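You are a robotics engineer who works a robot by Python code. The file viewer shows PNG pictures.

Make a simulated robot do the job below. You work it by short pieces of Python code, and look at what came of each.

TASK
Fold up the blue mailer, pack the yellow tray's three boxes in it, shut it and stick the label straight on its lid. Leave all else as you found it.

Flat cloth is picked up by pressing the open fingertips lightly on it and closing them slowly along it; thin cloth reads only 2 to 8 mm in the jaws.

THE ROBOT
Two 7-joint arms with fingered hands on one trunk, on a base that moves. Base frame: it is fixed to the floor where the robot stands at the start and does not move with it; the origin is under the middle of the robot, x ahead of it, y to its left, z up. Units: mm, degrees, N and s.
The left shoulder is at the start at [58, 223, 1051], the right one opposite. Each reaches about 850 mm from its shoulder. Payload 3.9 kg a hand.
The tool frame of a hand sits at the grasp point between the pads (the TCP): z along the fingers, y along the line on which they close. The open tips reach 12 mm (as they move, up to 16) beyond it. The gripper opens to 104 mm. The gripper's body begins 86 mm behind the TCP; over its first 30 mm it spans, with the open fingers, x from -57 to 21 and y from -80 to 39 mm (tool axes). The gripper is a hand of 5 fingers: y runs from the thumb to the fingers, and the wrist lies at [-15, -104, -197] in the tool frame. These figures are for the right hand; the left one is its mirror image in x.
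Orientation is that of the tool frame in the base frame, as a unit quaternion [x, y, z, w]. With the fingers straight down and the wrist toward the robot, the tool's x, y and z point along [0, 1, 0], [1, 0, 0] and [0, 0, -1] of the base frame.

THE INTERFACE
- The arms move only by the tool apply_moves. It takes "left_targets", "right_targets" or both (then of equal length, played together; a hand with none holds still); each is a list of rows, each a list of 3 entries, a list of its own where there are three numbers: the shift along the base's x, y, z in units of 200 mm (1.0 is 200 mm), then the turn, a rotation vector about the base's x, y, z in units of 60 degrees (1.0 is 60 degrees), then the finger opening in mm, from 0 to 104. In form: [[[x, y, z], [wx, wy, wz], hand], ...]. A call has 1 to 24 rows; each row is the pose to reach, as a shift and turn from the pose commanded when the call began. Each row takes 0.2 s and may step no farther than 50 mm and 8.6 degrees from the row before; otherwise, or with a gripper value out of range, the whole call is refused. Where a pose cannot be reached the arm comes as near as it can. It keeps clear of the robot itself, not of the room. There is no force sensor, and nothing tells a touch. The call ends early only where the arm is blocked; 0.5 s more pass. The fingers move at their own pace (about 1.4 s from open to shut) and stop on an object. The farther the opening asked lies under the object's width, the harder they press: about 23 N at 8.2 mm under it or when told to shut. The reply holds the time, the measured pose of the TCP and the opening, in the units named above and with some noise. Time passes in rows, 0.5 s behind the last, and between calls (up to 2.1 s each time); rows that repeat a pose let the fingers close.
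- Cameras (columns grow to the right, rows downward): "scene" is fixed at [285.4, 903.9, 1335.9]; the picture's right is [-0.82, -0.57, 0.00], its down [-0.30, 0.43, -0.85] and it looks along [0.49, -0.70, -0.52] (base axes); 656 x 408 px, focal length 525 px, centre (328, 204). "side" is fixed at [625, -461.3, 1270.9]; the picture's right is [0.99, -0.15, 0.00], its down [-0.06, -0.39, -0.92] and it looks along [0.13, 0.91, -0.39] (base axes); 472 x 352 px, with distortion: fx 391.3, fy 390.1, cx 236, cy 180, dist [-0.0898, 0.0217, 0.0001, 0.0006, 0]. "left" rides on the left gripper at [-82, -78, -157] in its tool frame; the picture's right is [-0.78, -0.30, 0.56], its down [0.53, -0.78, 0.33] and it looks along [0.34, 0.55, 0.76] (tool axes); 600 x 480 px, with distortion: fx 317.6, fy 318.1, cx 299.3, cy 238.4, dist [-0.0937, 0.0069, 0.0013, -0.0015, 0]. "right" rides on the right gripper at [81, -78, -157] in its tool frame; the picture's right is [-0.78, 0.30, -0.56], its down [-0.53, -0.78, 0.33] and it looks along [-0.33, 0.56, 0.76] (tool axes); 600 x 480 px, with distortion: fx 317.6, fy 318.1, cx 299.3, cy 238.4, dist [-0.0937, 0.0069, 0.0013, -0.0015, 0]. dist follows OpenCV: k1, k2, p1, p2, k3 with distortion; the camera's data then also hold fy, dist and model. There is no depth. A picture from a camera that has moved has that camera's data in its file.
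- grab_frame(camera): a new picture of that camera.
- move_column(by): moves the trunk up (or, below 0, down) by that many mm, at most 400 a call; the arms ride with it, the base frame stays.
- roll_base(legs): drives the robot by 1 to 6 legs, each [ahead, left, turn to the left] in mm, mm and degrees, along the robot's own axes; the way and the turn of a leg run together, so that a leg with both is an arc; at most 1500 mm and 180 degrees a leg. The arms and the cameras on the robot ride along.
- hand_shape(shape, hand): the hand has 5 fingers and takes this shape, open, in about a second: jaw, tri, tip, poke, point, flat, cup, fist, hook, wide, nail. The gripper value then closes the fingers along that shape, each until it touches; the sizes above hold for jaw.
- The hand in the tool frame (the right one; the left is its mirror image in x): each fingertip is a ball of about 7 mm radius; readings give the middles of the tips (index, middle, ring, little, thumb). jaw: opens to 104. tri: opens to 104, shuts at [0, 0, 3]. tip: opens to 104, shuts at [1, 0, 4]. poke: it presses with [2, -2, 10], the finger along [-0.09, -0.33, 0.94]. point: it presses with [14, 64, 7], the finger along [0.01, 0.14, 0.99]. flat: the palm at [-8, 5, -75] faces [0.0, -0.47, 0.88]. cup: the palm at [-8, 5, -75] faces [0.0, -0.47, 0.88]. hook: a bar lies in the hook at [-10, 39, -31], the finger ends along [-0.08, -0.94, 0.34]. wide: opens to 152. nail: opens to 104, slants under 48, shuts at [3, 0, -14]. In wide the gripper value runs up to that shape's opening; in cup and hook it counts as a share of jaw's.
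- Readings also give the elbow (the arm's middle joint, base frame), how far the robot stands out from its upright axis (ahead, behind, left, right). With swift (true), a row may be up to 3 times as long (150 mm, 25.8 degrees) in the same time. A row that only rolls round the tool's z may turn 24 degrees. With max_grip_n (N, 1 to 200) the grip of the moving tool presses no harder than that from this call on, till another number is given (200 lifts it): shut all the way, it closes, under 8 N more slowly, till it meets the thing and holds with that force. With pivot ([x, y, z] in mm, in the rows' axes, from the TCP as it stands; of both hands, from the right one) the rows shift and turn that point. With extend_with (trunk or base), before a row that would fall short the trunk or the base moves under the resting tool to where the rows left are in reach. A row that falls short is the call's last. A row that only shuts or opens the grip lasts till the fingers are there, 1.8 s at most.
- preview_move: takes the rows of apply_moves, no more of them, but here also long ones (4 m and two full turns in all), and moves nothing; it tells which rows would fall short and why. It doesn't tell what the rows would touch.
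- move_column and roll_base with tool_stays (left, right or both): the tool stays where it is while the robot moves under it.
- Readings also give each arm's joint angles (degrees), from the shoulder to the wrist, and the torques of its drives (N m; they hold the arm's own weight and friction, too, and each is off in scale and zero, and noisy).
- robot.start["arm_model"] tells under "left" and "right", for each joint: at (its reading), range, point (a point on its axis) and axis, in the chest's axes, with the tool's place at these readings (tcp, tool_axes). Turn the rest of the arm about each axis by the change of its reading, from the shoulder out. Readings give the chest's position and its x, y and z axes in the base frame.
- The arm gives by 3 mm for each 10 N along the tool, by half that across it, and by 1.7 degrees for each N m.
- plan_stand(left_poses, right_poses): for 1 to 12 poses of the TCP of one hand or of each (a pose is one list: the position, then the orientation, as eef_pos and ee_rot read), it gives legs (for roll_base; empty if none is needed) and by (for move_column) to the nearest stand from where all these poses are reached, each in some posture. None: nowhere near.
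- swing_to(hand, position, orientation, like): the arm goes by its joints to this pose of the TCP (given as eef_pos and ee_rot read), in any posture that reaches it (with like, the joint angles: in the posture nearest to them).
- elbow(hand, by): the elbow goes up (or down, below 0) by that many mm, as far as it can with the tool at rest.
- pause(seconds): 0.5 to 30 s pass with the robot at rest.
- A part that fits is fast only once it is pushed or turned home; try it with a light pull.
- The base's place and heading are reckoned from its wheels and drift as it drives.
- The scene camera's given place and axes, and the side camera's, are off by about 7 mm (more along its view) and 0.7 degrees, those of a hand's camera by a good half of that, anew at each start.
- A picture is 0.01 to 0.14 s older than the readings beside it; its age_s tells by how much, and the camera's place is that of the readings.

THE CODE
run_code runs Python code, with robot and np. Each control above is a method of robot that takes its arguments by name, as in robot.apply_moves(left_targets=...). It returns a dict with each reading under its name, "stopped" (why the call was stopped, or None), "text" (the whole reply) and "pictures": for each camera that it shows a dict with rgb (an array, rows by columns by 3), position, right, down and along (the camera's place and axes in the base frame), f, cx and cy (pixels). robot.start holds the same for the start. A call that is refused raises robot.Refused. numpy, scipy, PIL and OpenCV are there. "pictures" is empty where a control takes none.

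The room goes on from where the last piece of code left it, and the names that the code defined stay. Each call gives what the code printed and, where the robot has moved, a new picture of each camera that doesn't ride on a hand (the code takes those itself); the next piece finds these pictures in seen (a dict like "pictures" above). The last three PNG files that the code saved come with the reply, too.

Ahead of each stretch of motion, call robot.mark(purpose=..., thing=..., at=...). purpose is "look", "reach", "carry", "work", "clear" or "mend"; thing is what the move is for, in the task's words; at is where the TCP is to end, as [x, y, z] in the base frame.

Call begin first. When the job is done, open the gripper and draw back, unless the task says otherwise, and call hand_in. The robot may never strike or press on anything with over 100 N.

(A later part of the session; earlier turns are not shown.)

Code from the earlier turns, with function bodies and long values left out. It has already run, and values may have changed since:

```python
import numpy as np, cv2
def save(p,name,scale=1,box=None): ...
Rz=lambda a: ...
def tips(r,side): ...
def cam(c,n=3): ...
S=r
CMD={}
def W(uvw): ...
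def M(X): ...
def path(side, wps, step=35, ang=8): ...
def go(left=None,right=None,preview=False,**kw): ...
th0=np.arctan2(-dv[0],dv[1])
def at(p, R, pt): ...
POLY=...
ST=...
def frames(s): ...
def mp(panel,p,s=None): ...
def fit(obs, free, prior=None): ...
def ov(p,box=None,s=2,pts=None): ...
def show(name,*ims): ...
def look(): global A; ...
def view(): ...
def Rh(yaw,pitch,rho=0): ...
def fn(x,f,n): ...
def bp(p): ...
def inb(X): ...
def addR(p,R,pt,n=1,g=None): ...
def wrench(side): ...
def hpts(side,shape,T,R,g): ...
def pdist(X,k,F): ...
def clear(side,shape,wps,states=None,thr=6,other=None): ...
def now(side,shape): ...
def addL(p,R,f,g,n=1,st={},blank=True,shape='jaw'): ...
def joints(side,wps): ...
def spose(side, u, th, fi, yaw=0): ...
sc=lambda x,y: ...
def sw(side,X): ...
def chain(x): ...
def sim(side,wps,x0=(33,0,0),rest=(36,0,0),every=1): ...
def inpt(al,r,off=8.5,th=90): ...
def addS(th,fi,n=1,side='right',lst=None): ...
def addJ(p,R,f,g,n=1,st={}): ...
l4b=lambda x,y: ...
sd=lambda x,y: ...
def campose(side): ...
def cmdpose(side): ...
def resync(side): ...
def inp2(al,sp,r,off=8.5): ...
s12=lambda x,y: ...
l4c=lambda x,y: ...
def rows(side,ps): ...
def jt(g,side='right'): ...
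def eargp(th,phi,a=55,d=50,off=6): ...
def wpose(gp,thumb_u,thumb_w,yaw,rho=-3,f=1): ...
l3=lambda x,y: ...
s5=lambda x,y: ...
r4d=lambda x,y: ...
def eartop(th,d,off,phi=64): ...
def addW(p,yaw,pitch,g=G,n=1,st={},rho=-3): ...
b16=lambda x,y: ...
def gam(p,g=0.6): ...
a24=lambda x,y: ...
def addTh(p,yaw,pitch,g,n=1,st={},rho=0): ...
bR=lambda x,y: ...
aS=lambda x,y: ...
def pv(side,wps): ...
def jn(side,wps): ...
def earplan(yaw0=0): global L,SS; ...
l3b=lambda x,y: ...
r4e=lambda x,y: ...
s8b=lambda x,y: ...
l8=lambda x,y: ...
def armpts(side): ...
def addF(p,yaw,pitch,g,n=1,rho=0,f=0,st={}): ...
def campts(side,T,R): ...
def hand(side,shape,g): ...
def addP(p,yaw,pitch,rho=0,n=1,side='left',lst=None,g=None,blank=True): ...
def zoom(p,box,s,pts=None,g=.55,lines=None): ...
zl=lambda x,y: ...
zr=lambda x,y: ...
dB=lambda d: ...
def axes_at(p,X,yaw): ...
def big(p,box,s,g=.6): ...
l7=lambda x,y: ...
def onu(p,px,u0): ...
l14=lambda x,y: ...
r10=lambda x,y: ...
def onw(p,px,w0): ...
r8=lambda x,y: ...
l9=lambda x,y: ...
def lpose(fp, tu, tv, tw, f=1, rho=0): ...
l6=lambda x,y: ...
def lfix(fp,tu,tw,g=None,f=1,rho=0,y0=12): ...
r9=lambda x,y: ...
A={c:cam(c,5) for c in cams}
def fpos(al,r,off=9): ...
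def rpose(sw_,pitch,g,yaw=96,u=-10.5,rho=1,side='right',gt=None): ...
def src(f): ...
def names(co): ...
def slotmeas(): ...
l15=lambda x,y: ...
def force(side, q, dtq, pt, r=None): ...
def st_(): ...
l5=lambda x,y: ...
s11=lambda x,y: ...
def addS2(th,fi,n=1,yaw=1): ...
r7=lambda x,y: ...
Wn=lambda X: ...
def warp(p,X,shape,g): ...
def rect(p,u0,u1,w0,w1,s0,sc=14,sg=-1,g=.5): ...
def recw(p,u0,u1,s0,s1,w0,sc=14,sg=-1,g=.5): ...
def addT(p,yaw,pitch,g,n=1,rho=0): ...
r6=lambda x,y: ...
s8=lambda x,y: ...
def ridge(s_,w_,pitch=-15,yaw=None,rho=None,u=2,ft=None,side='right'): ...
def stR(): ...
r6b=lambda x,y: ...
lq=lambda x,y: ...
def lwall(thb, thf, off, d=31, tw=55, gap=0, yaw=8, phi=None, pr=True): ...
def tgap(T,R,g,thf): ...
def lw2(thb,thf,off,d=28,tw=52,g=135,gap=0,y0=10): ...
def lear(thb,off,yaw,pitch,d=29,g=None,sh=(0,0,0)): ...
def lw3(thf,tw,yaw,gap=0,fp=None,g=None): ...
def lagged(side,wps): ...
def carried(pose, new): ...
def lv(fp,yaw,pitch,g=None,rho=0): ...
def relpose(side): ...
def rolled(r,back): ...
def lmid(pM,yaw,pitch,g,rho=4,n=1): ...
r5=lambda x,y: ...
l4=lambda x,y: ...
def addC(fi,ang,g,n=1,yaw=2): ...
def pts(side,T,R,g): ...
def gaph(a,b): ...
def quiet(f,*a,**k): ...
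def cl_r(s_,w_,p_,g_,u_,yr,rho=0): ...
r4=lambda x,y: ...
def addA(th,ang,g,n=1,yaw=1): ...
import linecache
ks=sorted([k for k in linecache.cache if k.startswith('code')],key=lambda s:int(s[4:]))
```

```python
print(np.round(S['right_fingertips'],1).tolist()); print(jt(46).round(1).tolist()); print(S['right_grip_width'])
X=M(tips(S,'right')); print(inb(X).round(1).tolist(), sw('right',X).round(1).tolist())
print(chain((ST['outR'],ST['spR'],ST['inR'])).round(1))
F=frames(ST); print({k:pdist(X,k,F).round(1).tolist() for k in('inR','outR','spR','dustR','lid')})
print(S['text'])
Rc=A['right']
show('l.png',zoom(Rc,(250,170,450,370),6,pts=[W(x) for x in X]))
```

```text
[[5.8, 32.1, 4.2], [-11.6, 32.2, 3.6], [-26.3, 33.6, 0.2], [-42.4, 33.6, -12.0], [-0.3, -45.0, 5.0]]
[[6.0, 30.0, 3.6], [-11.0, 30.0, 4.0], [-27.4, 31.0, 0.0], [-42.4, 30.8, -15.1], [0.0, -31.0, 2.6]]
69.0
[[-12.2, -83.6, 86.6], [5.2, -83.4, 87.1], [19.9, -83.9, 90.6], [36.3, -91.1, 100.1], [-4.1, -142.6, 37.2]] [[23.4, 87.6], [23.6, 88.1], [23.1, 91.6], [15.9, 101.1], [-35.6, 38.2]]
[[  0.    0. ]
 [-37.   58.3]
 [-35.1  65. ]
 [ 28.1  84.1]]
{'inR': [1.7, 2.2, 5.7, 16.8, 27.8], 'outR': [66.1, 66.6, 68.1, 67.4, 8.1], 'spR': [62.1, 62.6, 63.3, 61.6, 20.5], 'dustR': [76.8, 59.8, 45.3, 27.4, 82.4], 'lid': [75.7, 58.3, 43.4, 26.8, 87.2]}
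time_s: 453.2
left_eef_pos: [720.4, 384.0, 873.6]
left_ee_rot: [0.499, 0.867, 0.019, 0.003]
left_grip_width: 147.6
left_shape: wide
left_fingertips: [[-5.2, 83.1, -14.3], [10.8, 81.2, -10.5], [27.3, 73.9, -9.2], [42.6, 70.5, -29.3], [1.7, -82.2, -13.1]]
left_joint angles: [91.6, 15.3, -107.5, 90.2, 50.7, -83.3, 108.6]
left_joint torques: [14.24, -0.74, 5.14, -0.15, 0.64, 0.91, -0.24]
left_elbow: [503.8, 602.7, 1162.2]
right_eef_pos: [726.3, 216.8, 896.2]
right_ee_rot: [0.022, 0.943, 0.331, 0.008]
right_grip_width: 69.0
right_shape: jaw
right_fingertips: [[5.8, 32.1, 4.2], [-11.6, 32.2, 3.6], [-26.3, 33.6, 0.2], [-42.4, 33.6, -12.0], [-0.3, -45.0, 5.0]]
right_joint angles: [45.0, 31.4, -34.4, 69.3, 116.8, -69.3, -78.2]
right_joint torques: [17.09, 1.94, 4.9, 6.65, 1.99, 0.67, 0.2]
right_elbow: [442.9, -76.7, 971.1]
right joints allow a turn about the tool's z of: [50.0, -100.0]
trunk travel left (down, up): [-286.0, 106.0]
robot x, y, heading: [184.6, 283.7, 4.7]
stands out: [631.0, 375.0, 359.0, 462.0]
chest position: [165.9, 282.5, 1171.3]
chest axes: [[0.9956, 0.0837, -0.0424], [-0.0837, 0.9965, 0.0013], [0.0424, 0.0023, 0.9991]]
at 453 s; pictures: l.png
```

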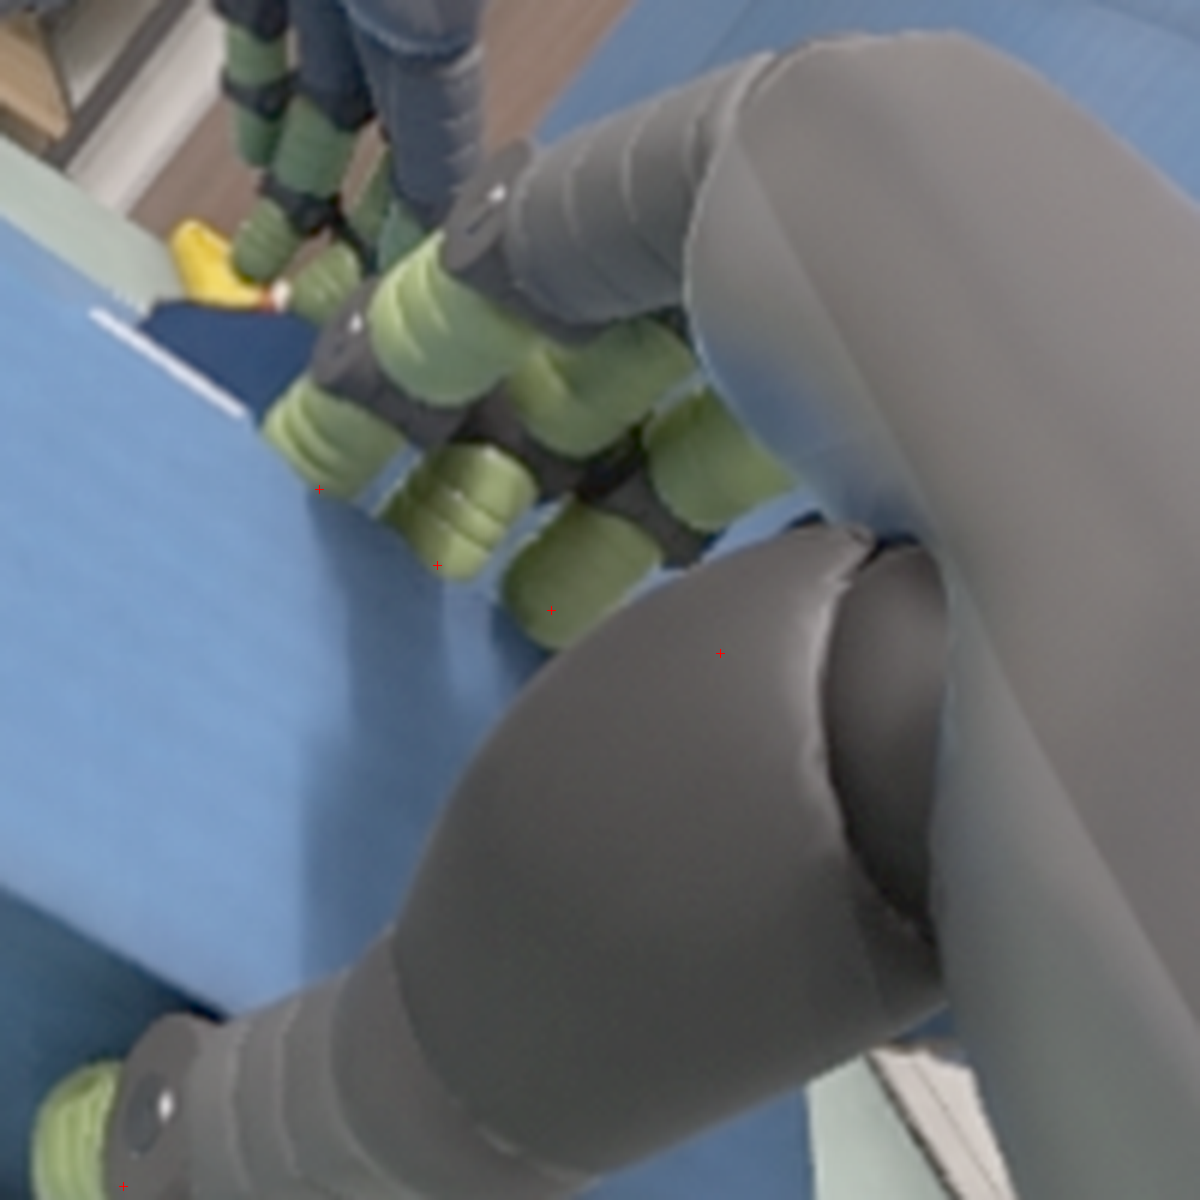

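```python
yB=ST['yaw']; U=-6; Rr=[]
addA((-25,50),48,46,1); addA((-33,42),53,46,2); addA((-34,41),53,46,2)
T0_,R0_=CMD['left']
L=[(None,None,None,2),(M(T0_)+dB([4.5,6,1.2]),R0_,148,3)]
robot.mark(purpose='mend',thing='blue mailer right side wall and back wall',at=[float(x) for x in W(Rr[-1][0])])
go(left=L,right=Rr); ST.update(w=0,roll=0); look()
print(inb(M(tips(S,'left'))).round(1).tolist()); print(sw('right',M(tips(S,'right'))).round(1).tolist())
show('l.png',zoom(A['right'],(130,170,410,440),4))
```

```text
46.0 [[14.9, 97.0], [15.6, 96.8], [13.4, 100.1], [-25.0, 51.0]]
46.0 [[2.8, 92.4], [3.4, 92.1], [1.0, 95.2], [-33.0, 43.0]]
46.0 [[1.8, 91.4], [2.4, 91.1], [-0.0, 94.2], [-34.0, 42.0]]
left tcp [62.83 61.75 50.41] err [-0.21  0.8   4.06] 0.9deg g 147.7 q [  92.   16. -107.   90.   51.  -82.  107.] tq [14.54, -0.81, 4.74, -0.85, 0.41, 0.59, -0.23]
   tips [[140.8, 91.5, 67.4], [131.4, 105.8, 63.7], [117.8, 117.6, 62.4], [107.8, 129.5, 82.7], [-12.2, 26.5, 61.5]]
right tcp [  47.95 -127.67   71.11] err [ 0.47 -2.19 -1.07] 0.8deg g 66.2 q [ 39.  28. -26.  61. 127. -75. -91.] tq [16.51, 2.65, 3.76, 6.87, 2.07, 0.06, 0.25]
   tips [[45.6, -104.6, 94.4], [62.7, -107.6, 94.9], [79.2, -113.0, 97.3], [91.4, -123.8, 105.3], [45.5, -149.6, 33.9]]
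  >> left joints allow a turn about the tool's z of: [70.0, -90.0]
  >> right joints allow a turn about the tool's z of: [60.0, -90.0]
[[49.9, 104.8, 67.4], [38.4, 117.3, 63.7], [23.0, 126.8, 62.4], [11.1, 136.8, 82.7], [-90.2, 15.5, 61.5]]
[[2.7, 95.4], [2.5, 95.9], [-0.0, 98.3], [-8.7, 106.3], [-41.7, 34.9]]
at 455 s; pictures: scene, side, a.png, b.png, l.png
```

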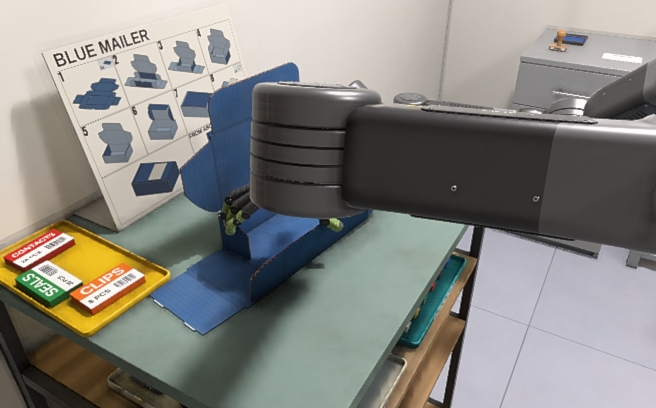

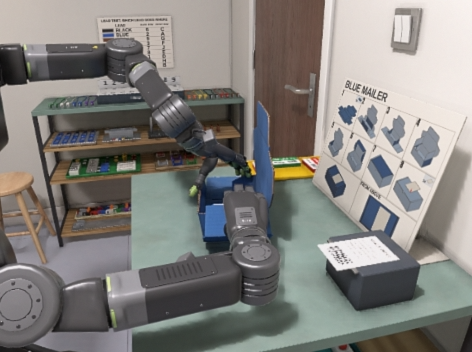

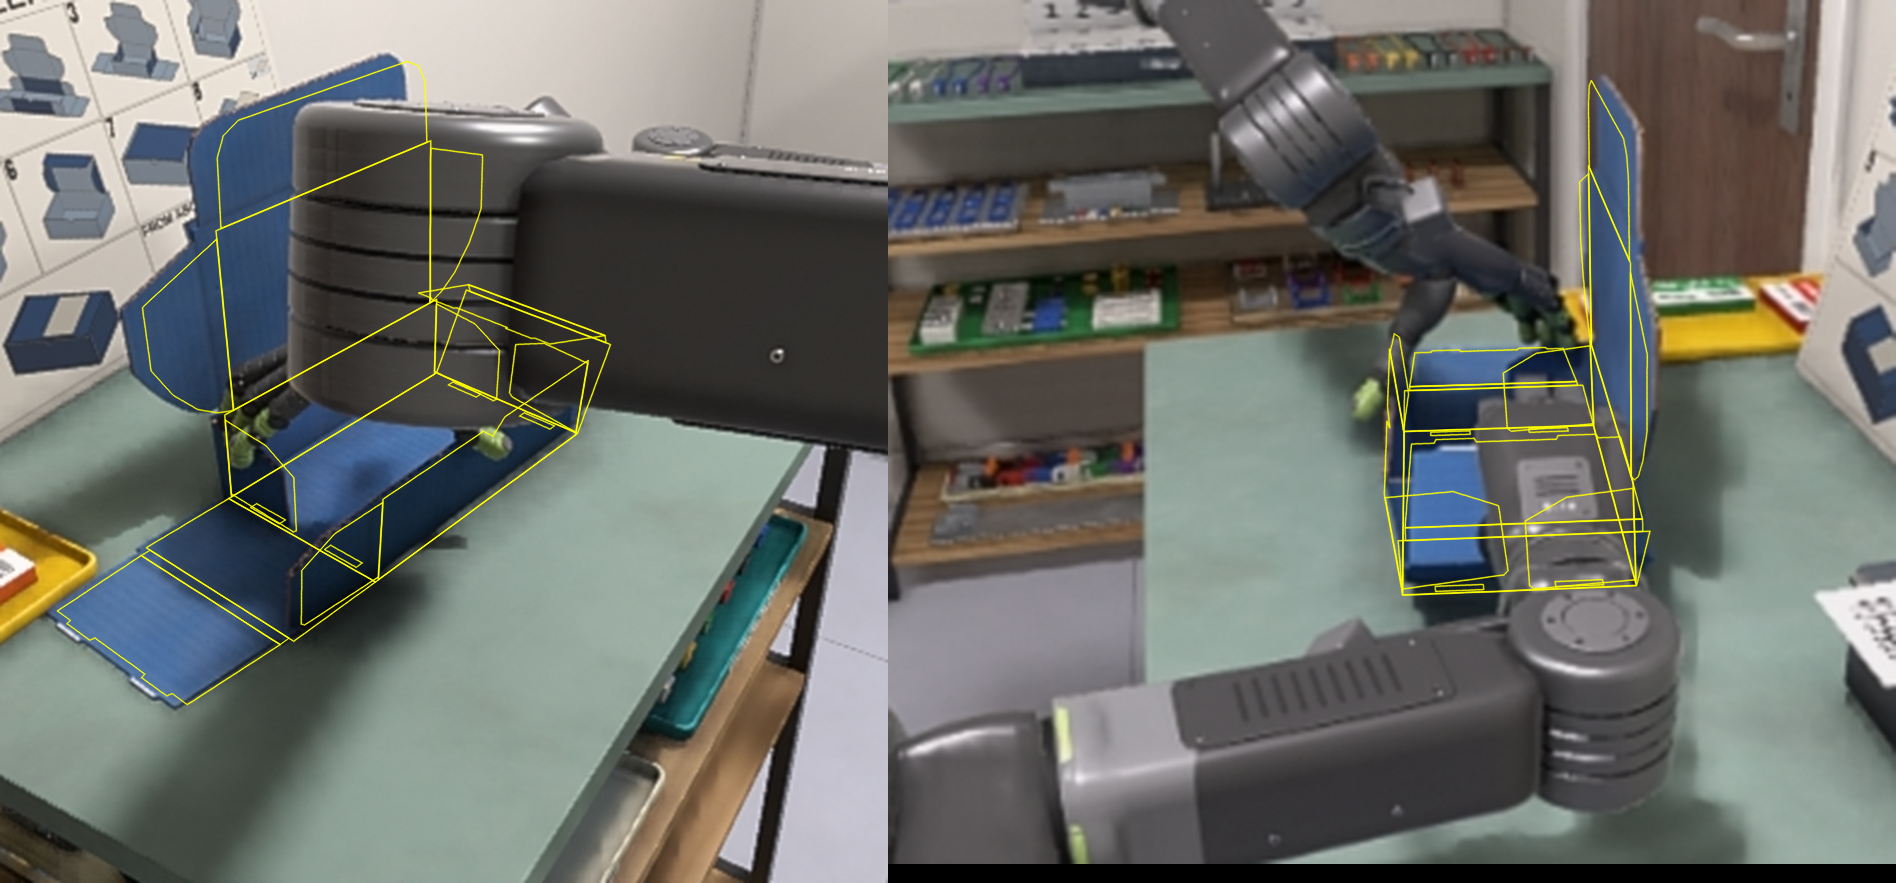

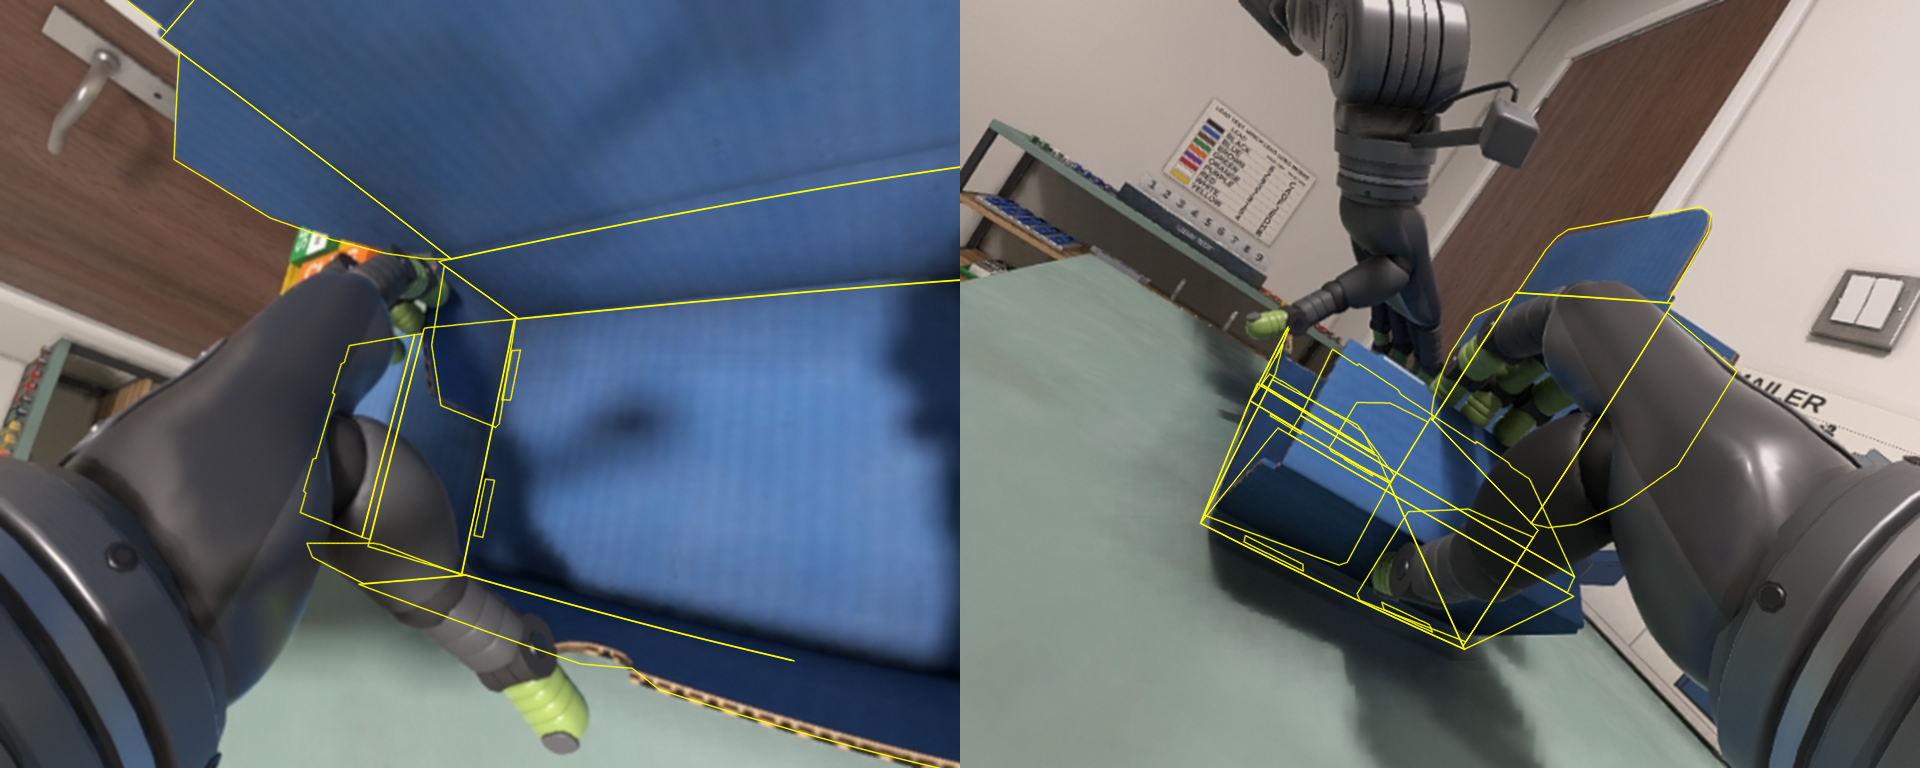

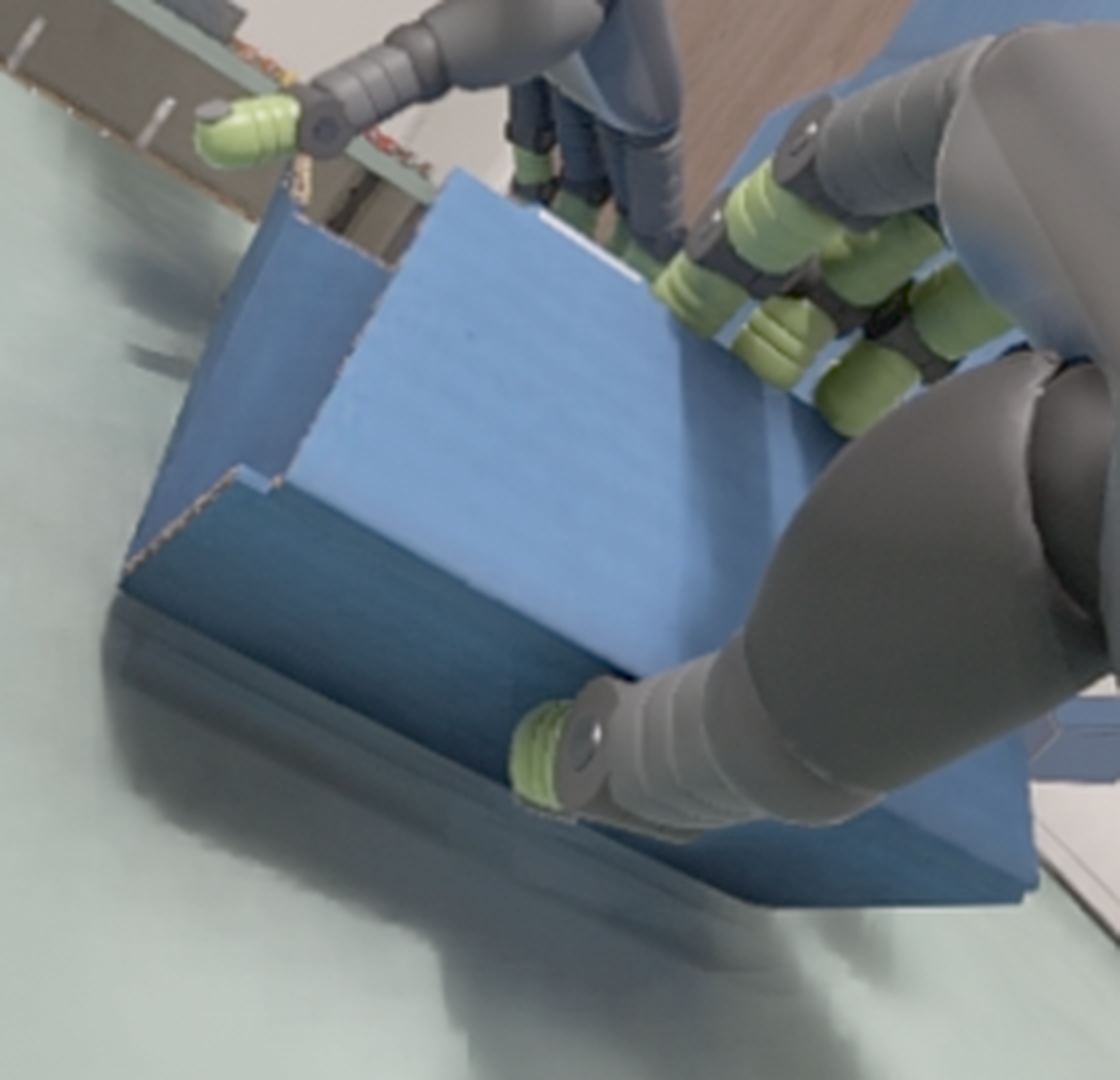

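```python
P=A['left']; Rc=A['right']; Sc=A['scene']; Sd=A['side']
obs=[(P,b16(170,153),'dustL',(236,155.3)),(P,b16(636,673),'front',(-134,-11,-1)),(P,b16(426,392),'earLB',(116.5,166.7,-1)),
(Rc,r4(290,200),'front',(-134,-104.5,-1.5)),(Rc,r4(120,585),'outR',(-68,-107,-2)),(Rc,r4(770,906),'outR',(68,-107,-2)),(Rc,r4(238,466),'outR',(-68,-176,-1)),(Rc,r4(1024,900),'outR',(68,-176,-2)),(Rc,r4(458,168),'inR',(-60,-248,-2)),(Sc,a24(45,612),'inL',(60,248)),(Sc,a24(177,710),'inL',(-60,248)),(Sc,a24(121,315),'dustL',(236,155.3)),(Sd,aS(1603,76),'tuck',(326,73))]
ST.update(outR=55,w=6,roll=-3,back=92)
fit(obs,['u','v','w','roll','tilt','yaw','front','back','outR','inR','earLB','outL']); yB=ST['yaw']
print(chain((ST['outR'],ST['spR'],ST['inR'])).round(1)); print(inb(M(tips(S,'left'))).round(1).tolist()); print(sw('right',M(tips(S,'right'))).round(1).tolist(),relpose('right'),np.round(S['right_fingertips'],1).tolist()); view()
print(mp('inL',(60,248)),[mp('base',c).round(1) for c in((-68,-107),(68,-107),(68,107),(-68,107))])
```

```text
{'u': 77.7, 'v': -0.4, 'w': 4.9, 'roll': -2.1, 'tilt': 0.5, 'yaw': -10.3, 'front': 83.9, 'back': 92.2, 'outR': 37.2, 'inR': 63.2, 'earLB': 88.6, 'outL': 0.6} res [[1.4, -0.1], [-6.0, 1.0], [-0.0, 0.7], [2.2, 1.3], [-1.2, 0.8], [-0.6, 0.4], [0.5, 0.6], [3.5, 0.0], [-1.0, -0.7], [1.1, 0.3], [-1.2, -0.4], [0.4, -2.3], [-1.2, -1.2]]
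[[  0.    0. ]
 [-55.   41.7]
 [-55.6  48.7]
 [  0.6  83.3]]
[[46.2, 99.3, 65.8], [34.5, 111.8, 62.7], [19.0, 121.1, 61.9], [7.2, 130.2, 82.5], [-92.8, 8.4, 57.8]]
[[-4.5, 86.5], [-4.4, 86.8], [-6.8, 89.0], [-15.6, 96.6], [-46.5, 24.3]] (array([  -6.9, -130.8,   62.5]), (np.float64(91.8), np.float64(54.4), np.float64(0.0))) [[5.8, 32.1, 4.2], [-11.6, 32.2, 3.6], [-28.7, 32.5, -0.1], [-42.4, 33.6, -12.0], [-0.8, -43.0, 4.4]]
[180.94 232.8   -2.3 ] [array([ -8.3, -93.5,   8.3]), array([ 125.5, -117.7,    9.5]), array([163.7,  92.7,   1.6]), array([ 29.9, 116.9,   0.4])]
at 455 s; pictures: a.png, b.png
```

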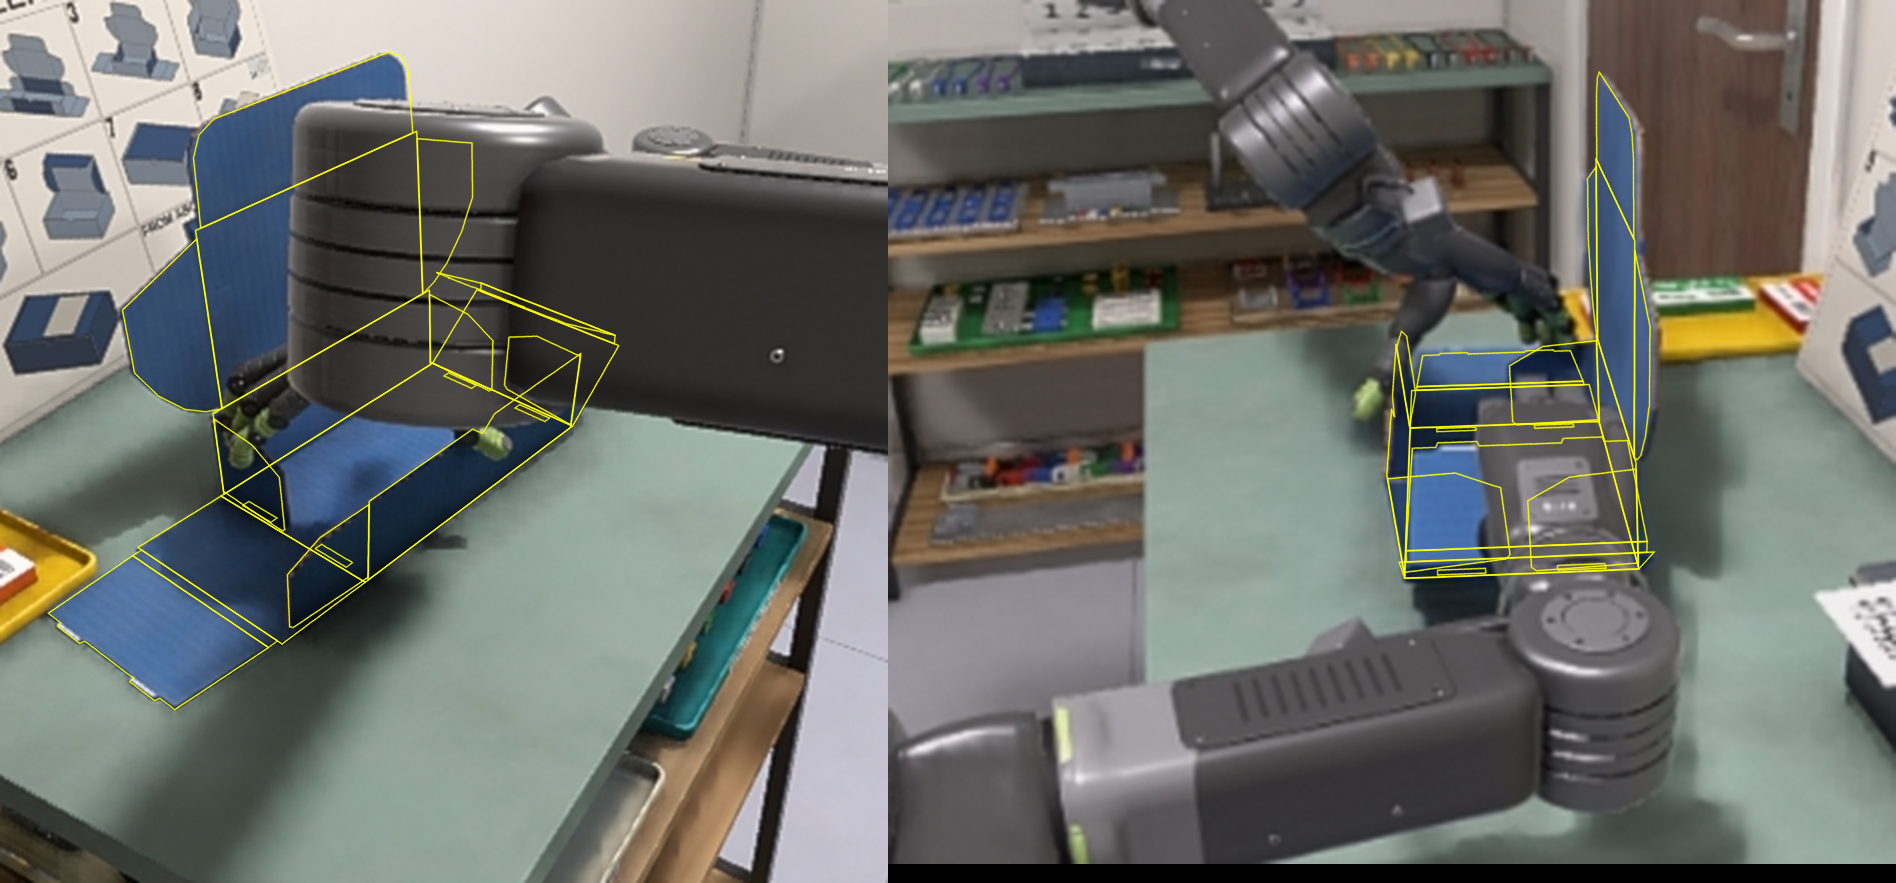

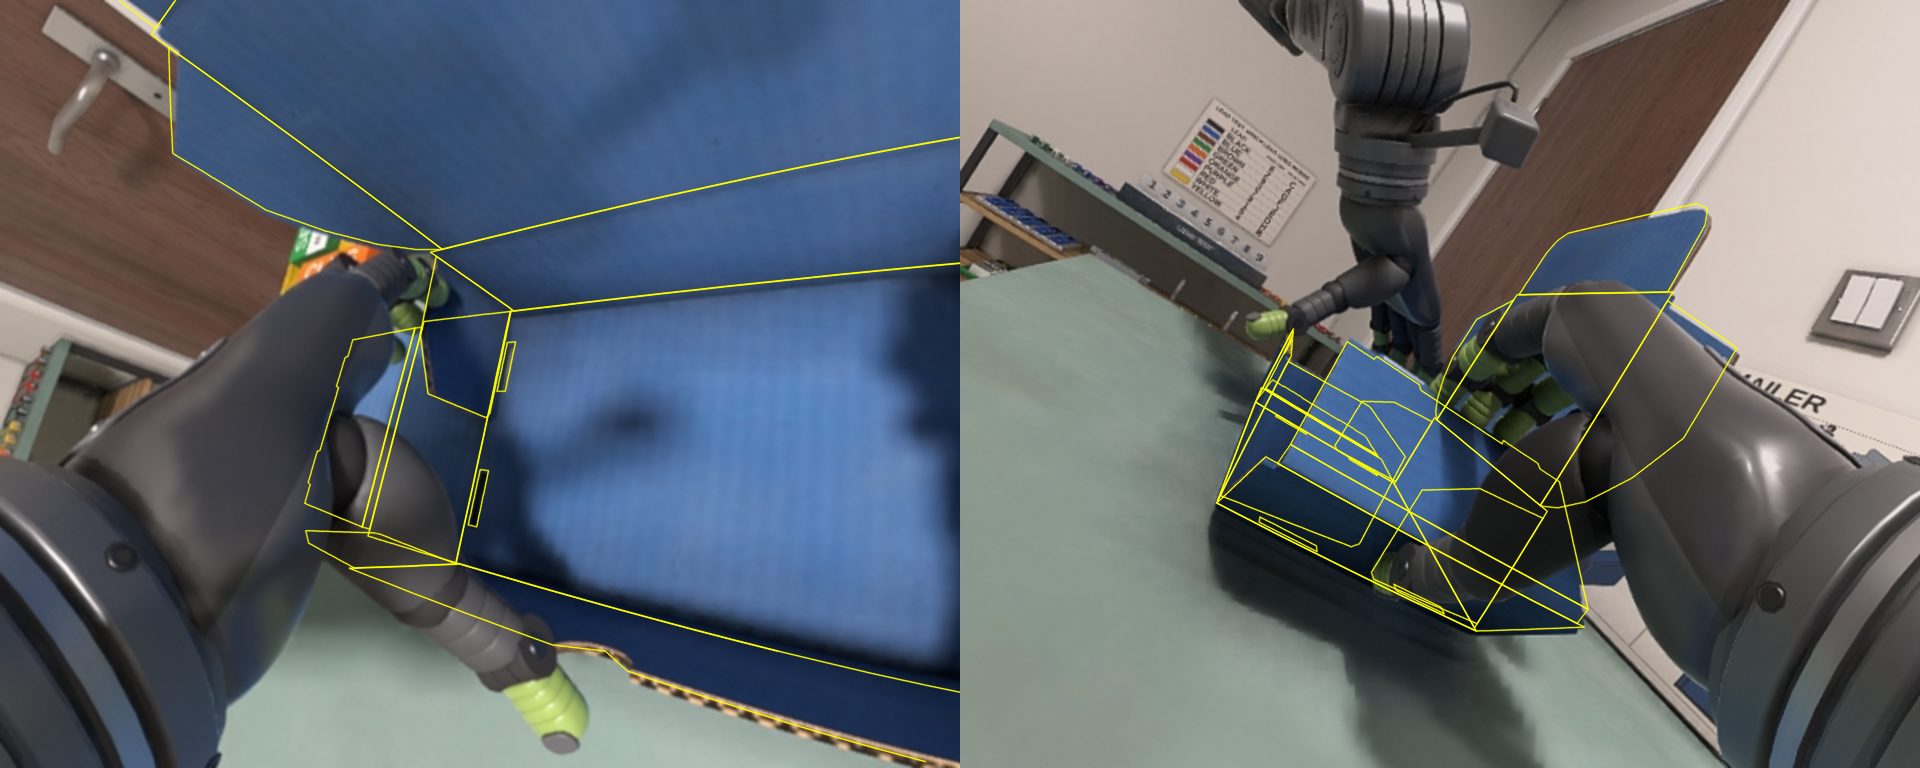

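```python
TL,RL=CMD['left']; TR_,RR_=CMD['right']; new=(58,-16,-9.5)
pl=carried((M(TL),RL,148.),new); pr=carried((M(TR_),RR_,46.),new)
ST.update(u=new[0],v=new[1],yaw=new[2],w=0,roll=0,tilt=0,outR=45,inR=56); yB=ST['yaw']
t=jt(148,'left'); f_=(t[0]+t[1])/2; fp=pl[0]+Rz(th0).T@pl[1]@f_
Rn=Rz(np.radians(2.5))@pl[1]; Tn=at(fp+dB([0.5,7,-1]),Rn,f_)
print(inb(Tn+t@(Rz(th0).T@Rn).T).round(1).tolist())
L=[(Tn,Rn,148.,4)]
Rr=[(pr[0]+[0,0,-8],pr[1],46.,4)]
print(sw('right',Rr[0][0]+np.array(S['right_fingertips'])@(Rz(th0).T@pr[1]).T).round(1).tolist())
U=-6
addA((-46,26),54,80,2); addA((-40,35),51,80,1); addA((-33,42),48,80,1); addA((-27,45.5),45,80,2)
clear('right','jaw',Rr,[{},{},dict(outR=52,end=1),dict(outR=62,end=1),dict(outR=69,end=1)],thr=10,other=now('left','jaw')[:2])
go(left=L,right=Rr,preview=True)
```

```text
[[43.6, 105.0, 58.7], [33.0, 119.5, 57.7], [24.0, 131.0, 61.1], [8.5, 141.5, 81.4], [-88.3, 11.9, 55.8]]
[[0.5, 88.8], [0.6, 89.3], [-1.7, 91.7], [-10.3, 99.5], [-42.9, 27.7]]
80.0 [[9.1, 104.3], [10.0, 103.9], [7.6, 107.0], [-46.0, 27.0]]
80.0 [[19.1, 110.3], [20.0, 109.8], [17.7, 113.1], [-40.0, 36.0]]
80.0 [[29.9, 114.1], [30.8, 113.6], [28.7, 117.0], [-33.0, 43.0]]
80.0 [[39.5, 114.2], [40.4, 113.7], [38.5, 117.2], [-27.0, 46.5]]
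0 wp 0 {'outR': (-1.9, 't2'), 'spR': (-9.4, 't2'), 'inR': (-9.8, 't2'), 'dustR': (2.5, 'l1')}
1 wp 0 {'outR': (-6.0, 't2'), 'spR': (-9.3, 't2'), 'inR': (-8.4, 't2'), 'dustR': (6.4, 'l1')}
2 wp 0 {'outR': (-9.1, 't2'), 'spR': (-9.6, 't2'), 'inR': (-7.9, 'i2')}
3 wp 0 {'outR': (-8.5, 't2'), 'spR': (-7.1, 't2'), 'inR': (-7.9, 'm2')}
4 wp 1 {'outR': (-7.2, 't2'), 'spR': (-2.9, 't2'), 'inR': (-6.2, 'm2')}
5 wp 1 {'outR': (-0.1, 't2'), 'spR': (3.1, 't2'), 'inR': (-0.8, 'm2')}
6 wp 2 {'outR': (0.5, 't2'), 'spR': (3.9, 't2')}
7 wp 3 {'outR': (-0.1, 't2'), 'spR': (5.2, 't2')}
8 wp 4 {'outR': (2.8, 't2'), 'spR': (9.4, 't2')}
9 wp 4 {'outR': (-0.6, 't2'), 'spR': (5.8, 't2'), 'dustR': (9.9, 'palm')}
10 rows: every row is in reach
left fingertips at the last pose, as now bent (base frame): [[779.0, 416.0, 884.0], [768.0, 429.0, 881.0], [754.0, 439.0, 879.0], [742.0, 450.0, 899.0], [637.0, 331.0, 881.0]]
right fingertips at the last pose, as now bent (base frame): [[706.0, 237.0, 924.0], [723.0, 236.0, 924.0], [740.0, 232.0, 928.0], [754.0, 224.0, 937.0], [710.0, 184.0, 870.0]]
at 455 s; pictures: scene, side
```

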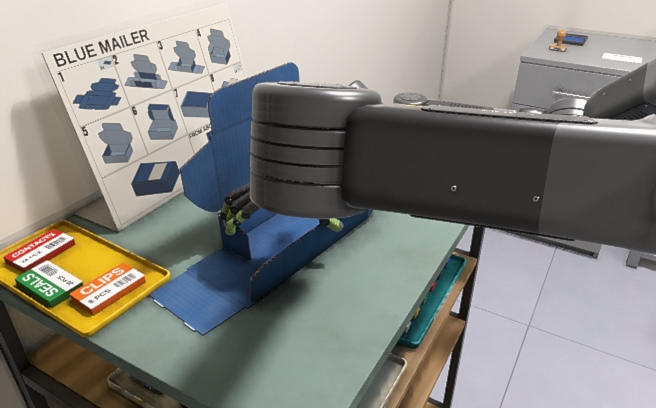

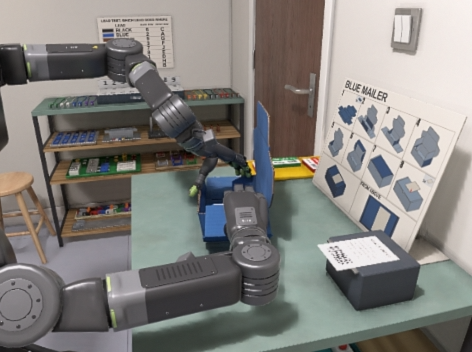

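```python
robot.mark(purpose='mend',thing='blue mailer right side wall',at=[float(x) for x in W(Rr[-1][0])])
go(left=L,right=Rr); ST.update(outR=69,inR=53); look()
print(inb(M(tips(S,'left'))).round(1).tolist()); print(sw('right',M(tips(S,'right'))).round(1).tolist())
show('l.png',zoom(A['right'],(130,170,410,440),4))
```

```text
left tcp [46.5  46.79 50.91] err [ 0.66 -2.19  5.56] 1.1deg g 147.6 q [  91.   14. -107.   91.   51.  -87.  112.] tq [14.48, -0.19, 4.21, -0.71, 0.61, -0.13, -0.1]
   tips [[123.6, 79.2, 67.6], [111.3, 93.9, 64.6], [98.7, 105.2, 63.5], [88.0, 116.3, 83.8], [-26.4, 8.6, 62.0]]
right tcp [  35.11 -115.83   81.51] err [ 0.46 -0.01 -0.1 ] 0.2deg g 87.0 q [ 40.  32. -30.  72. 123. -69. -82.] tq [14.33, 5.27, 4.33, 6.44, 1.04, 0.24, 0.08]
   tips [[33.9, -79.2, 112.7], [50.7, -82.9, 112.7], [67.7, -86.8, 115.8], [79.4, -100.7, 124.3], [28.8, -154.2, 38.6]]
  >> left joints allow a turn about the tool's z of: [80.0, -100.0]
  >> right joints allow a turn about the tool's z of: [50.0, -110.0]
[[49.0, 104.7, 67.6], [34.4, 117.2, 64.6], [20.1, 126.2, 63.5], [7.8, 135.5, 83.8], [-87.3, 10.3, 62.0]]
[[40.7, 113.7], [39.8, 113.7], [38.8, 116.8], [27.0, 125.3], [-34.1, 39.6]]
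at 458 s; pictures: scene, side, a.png, b.png, l.png
```

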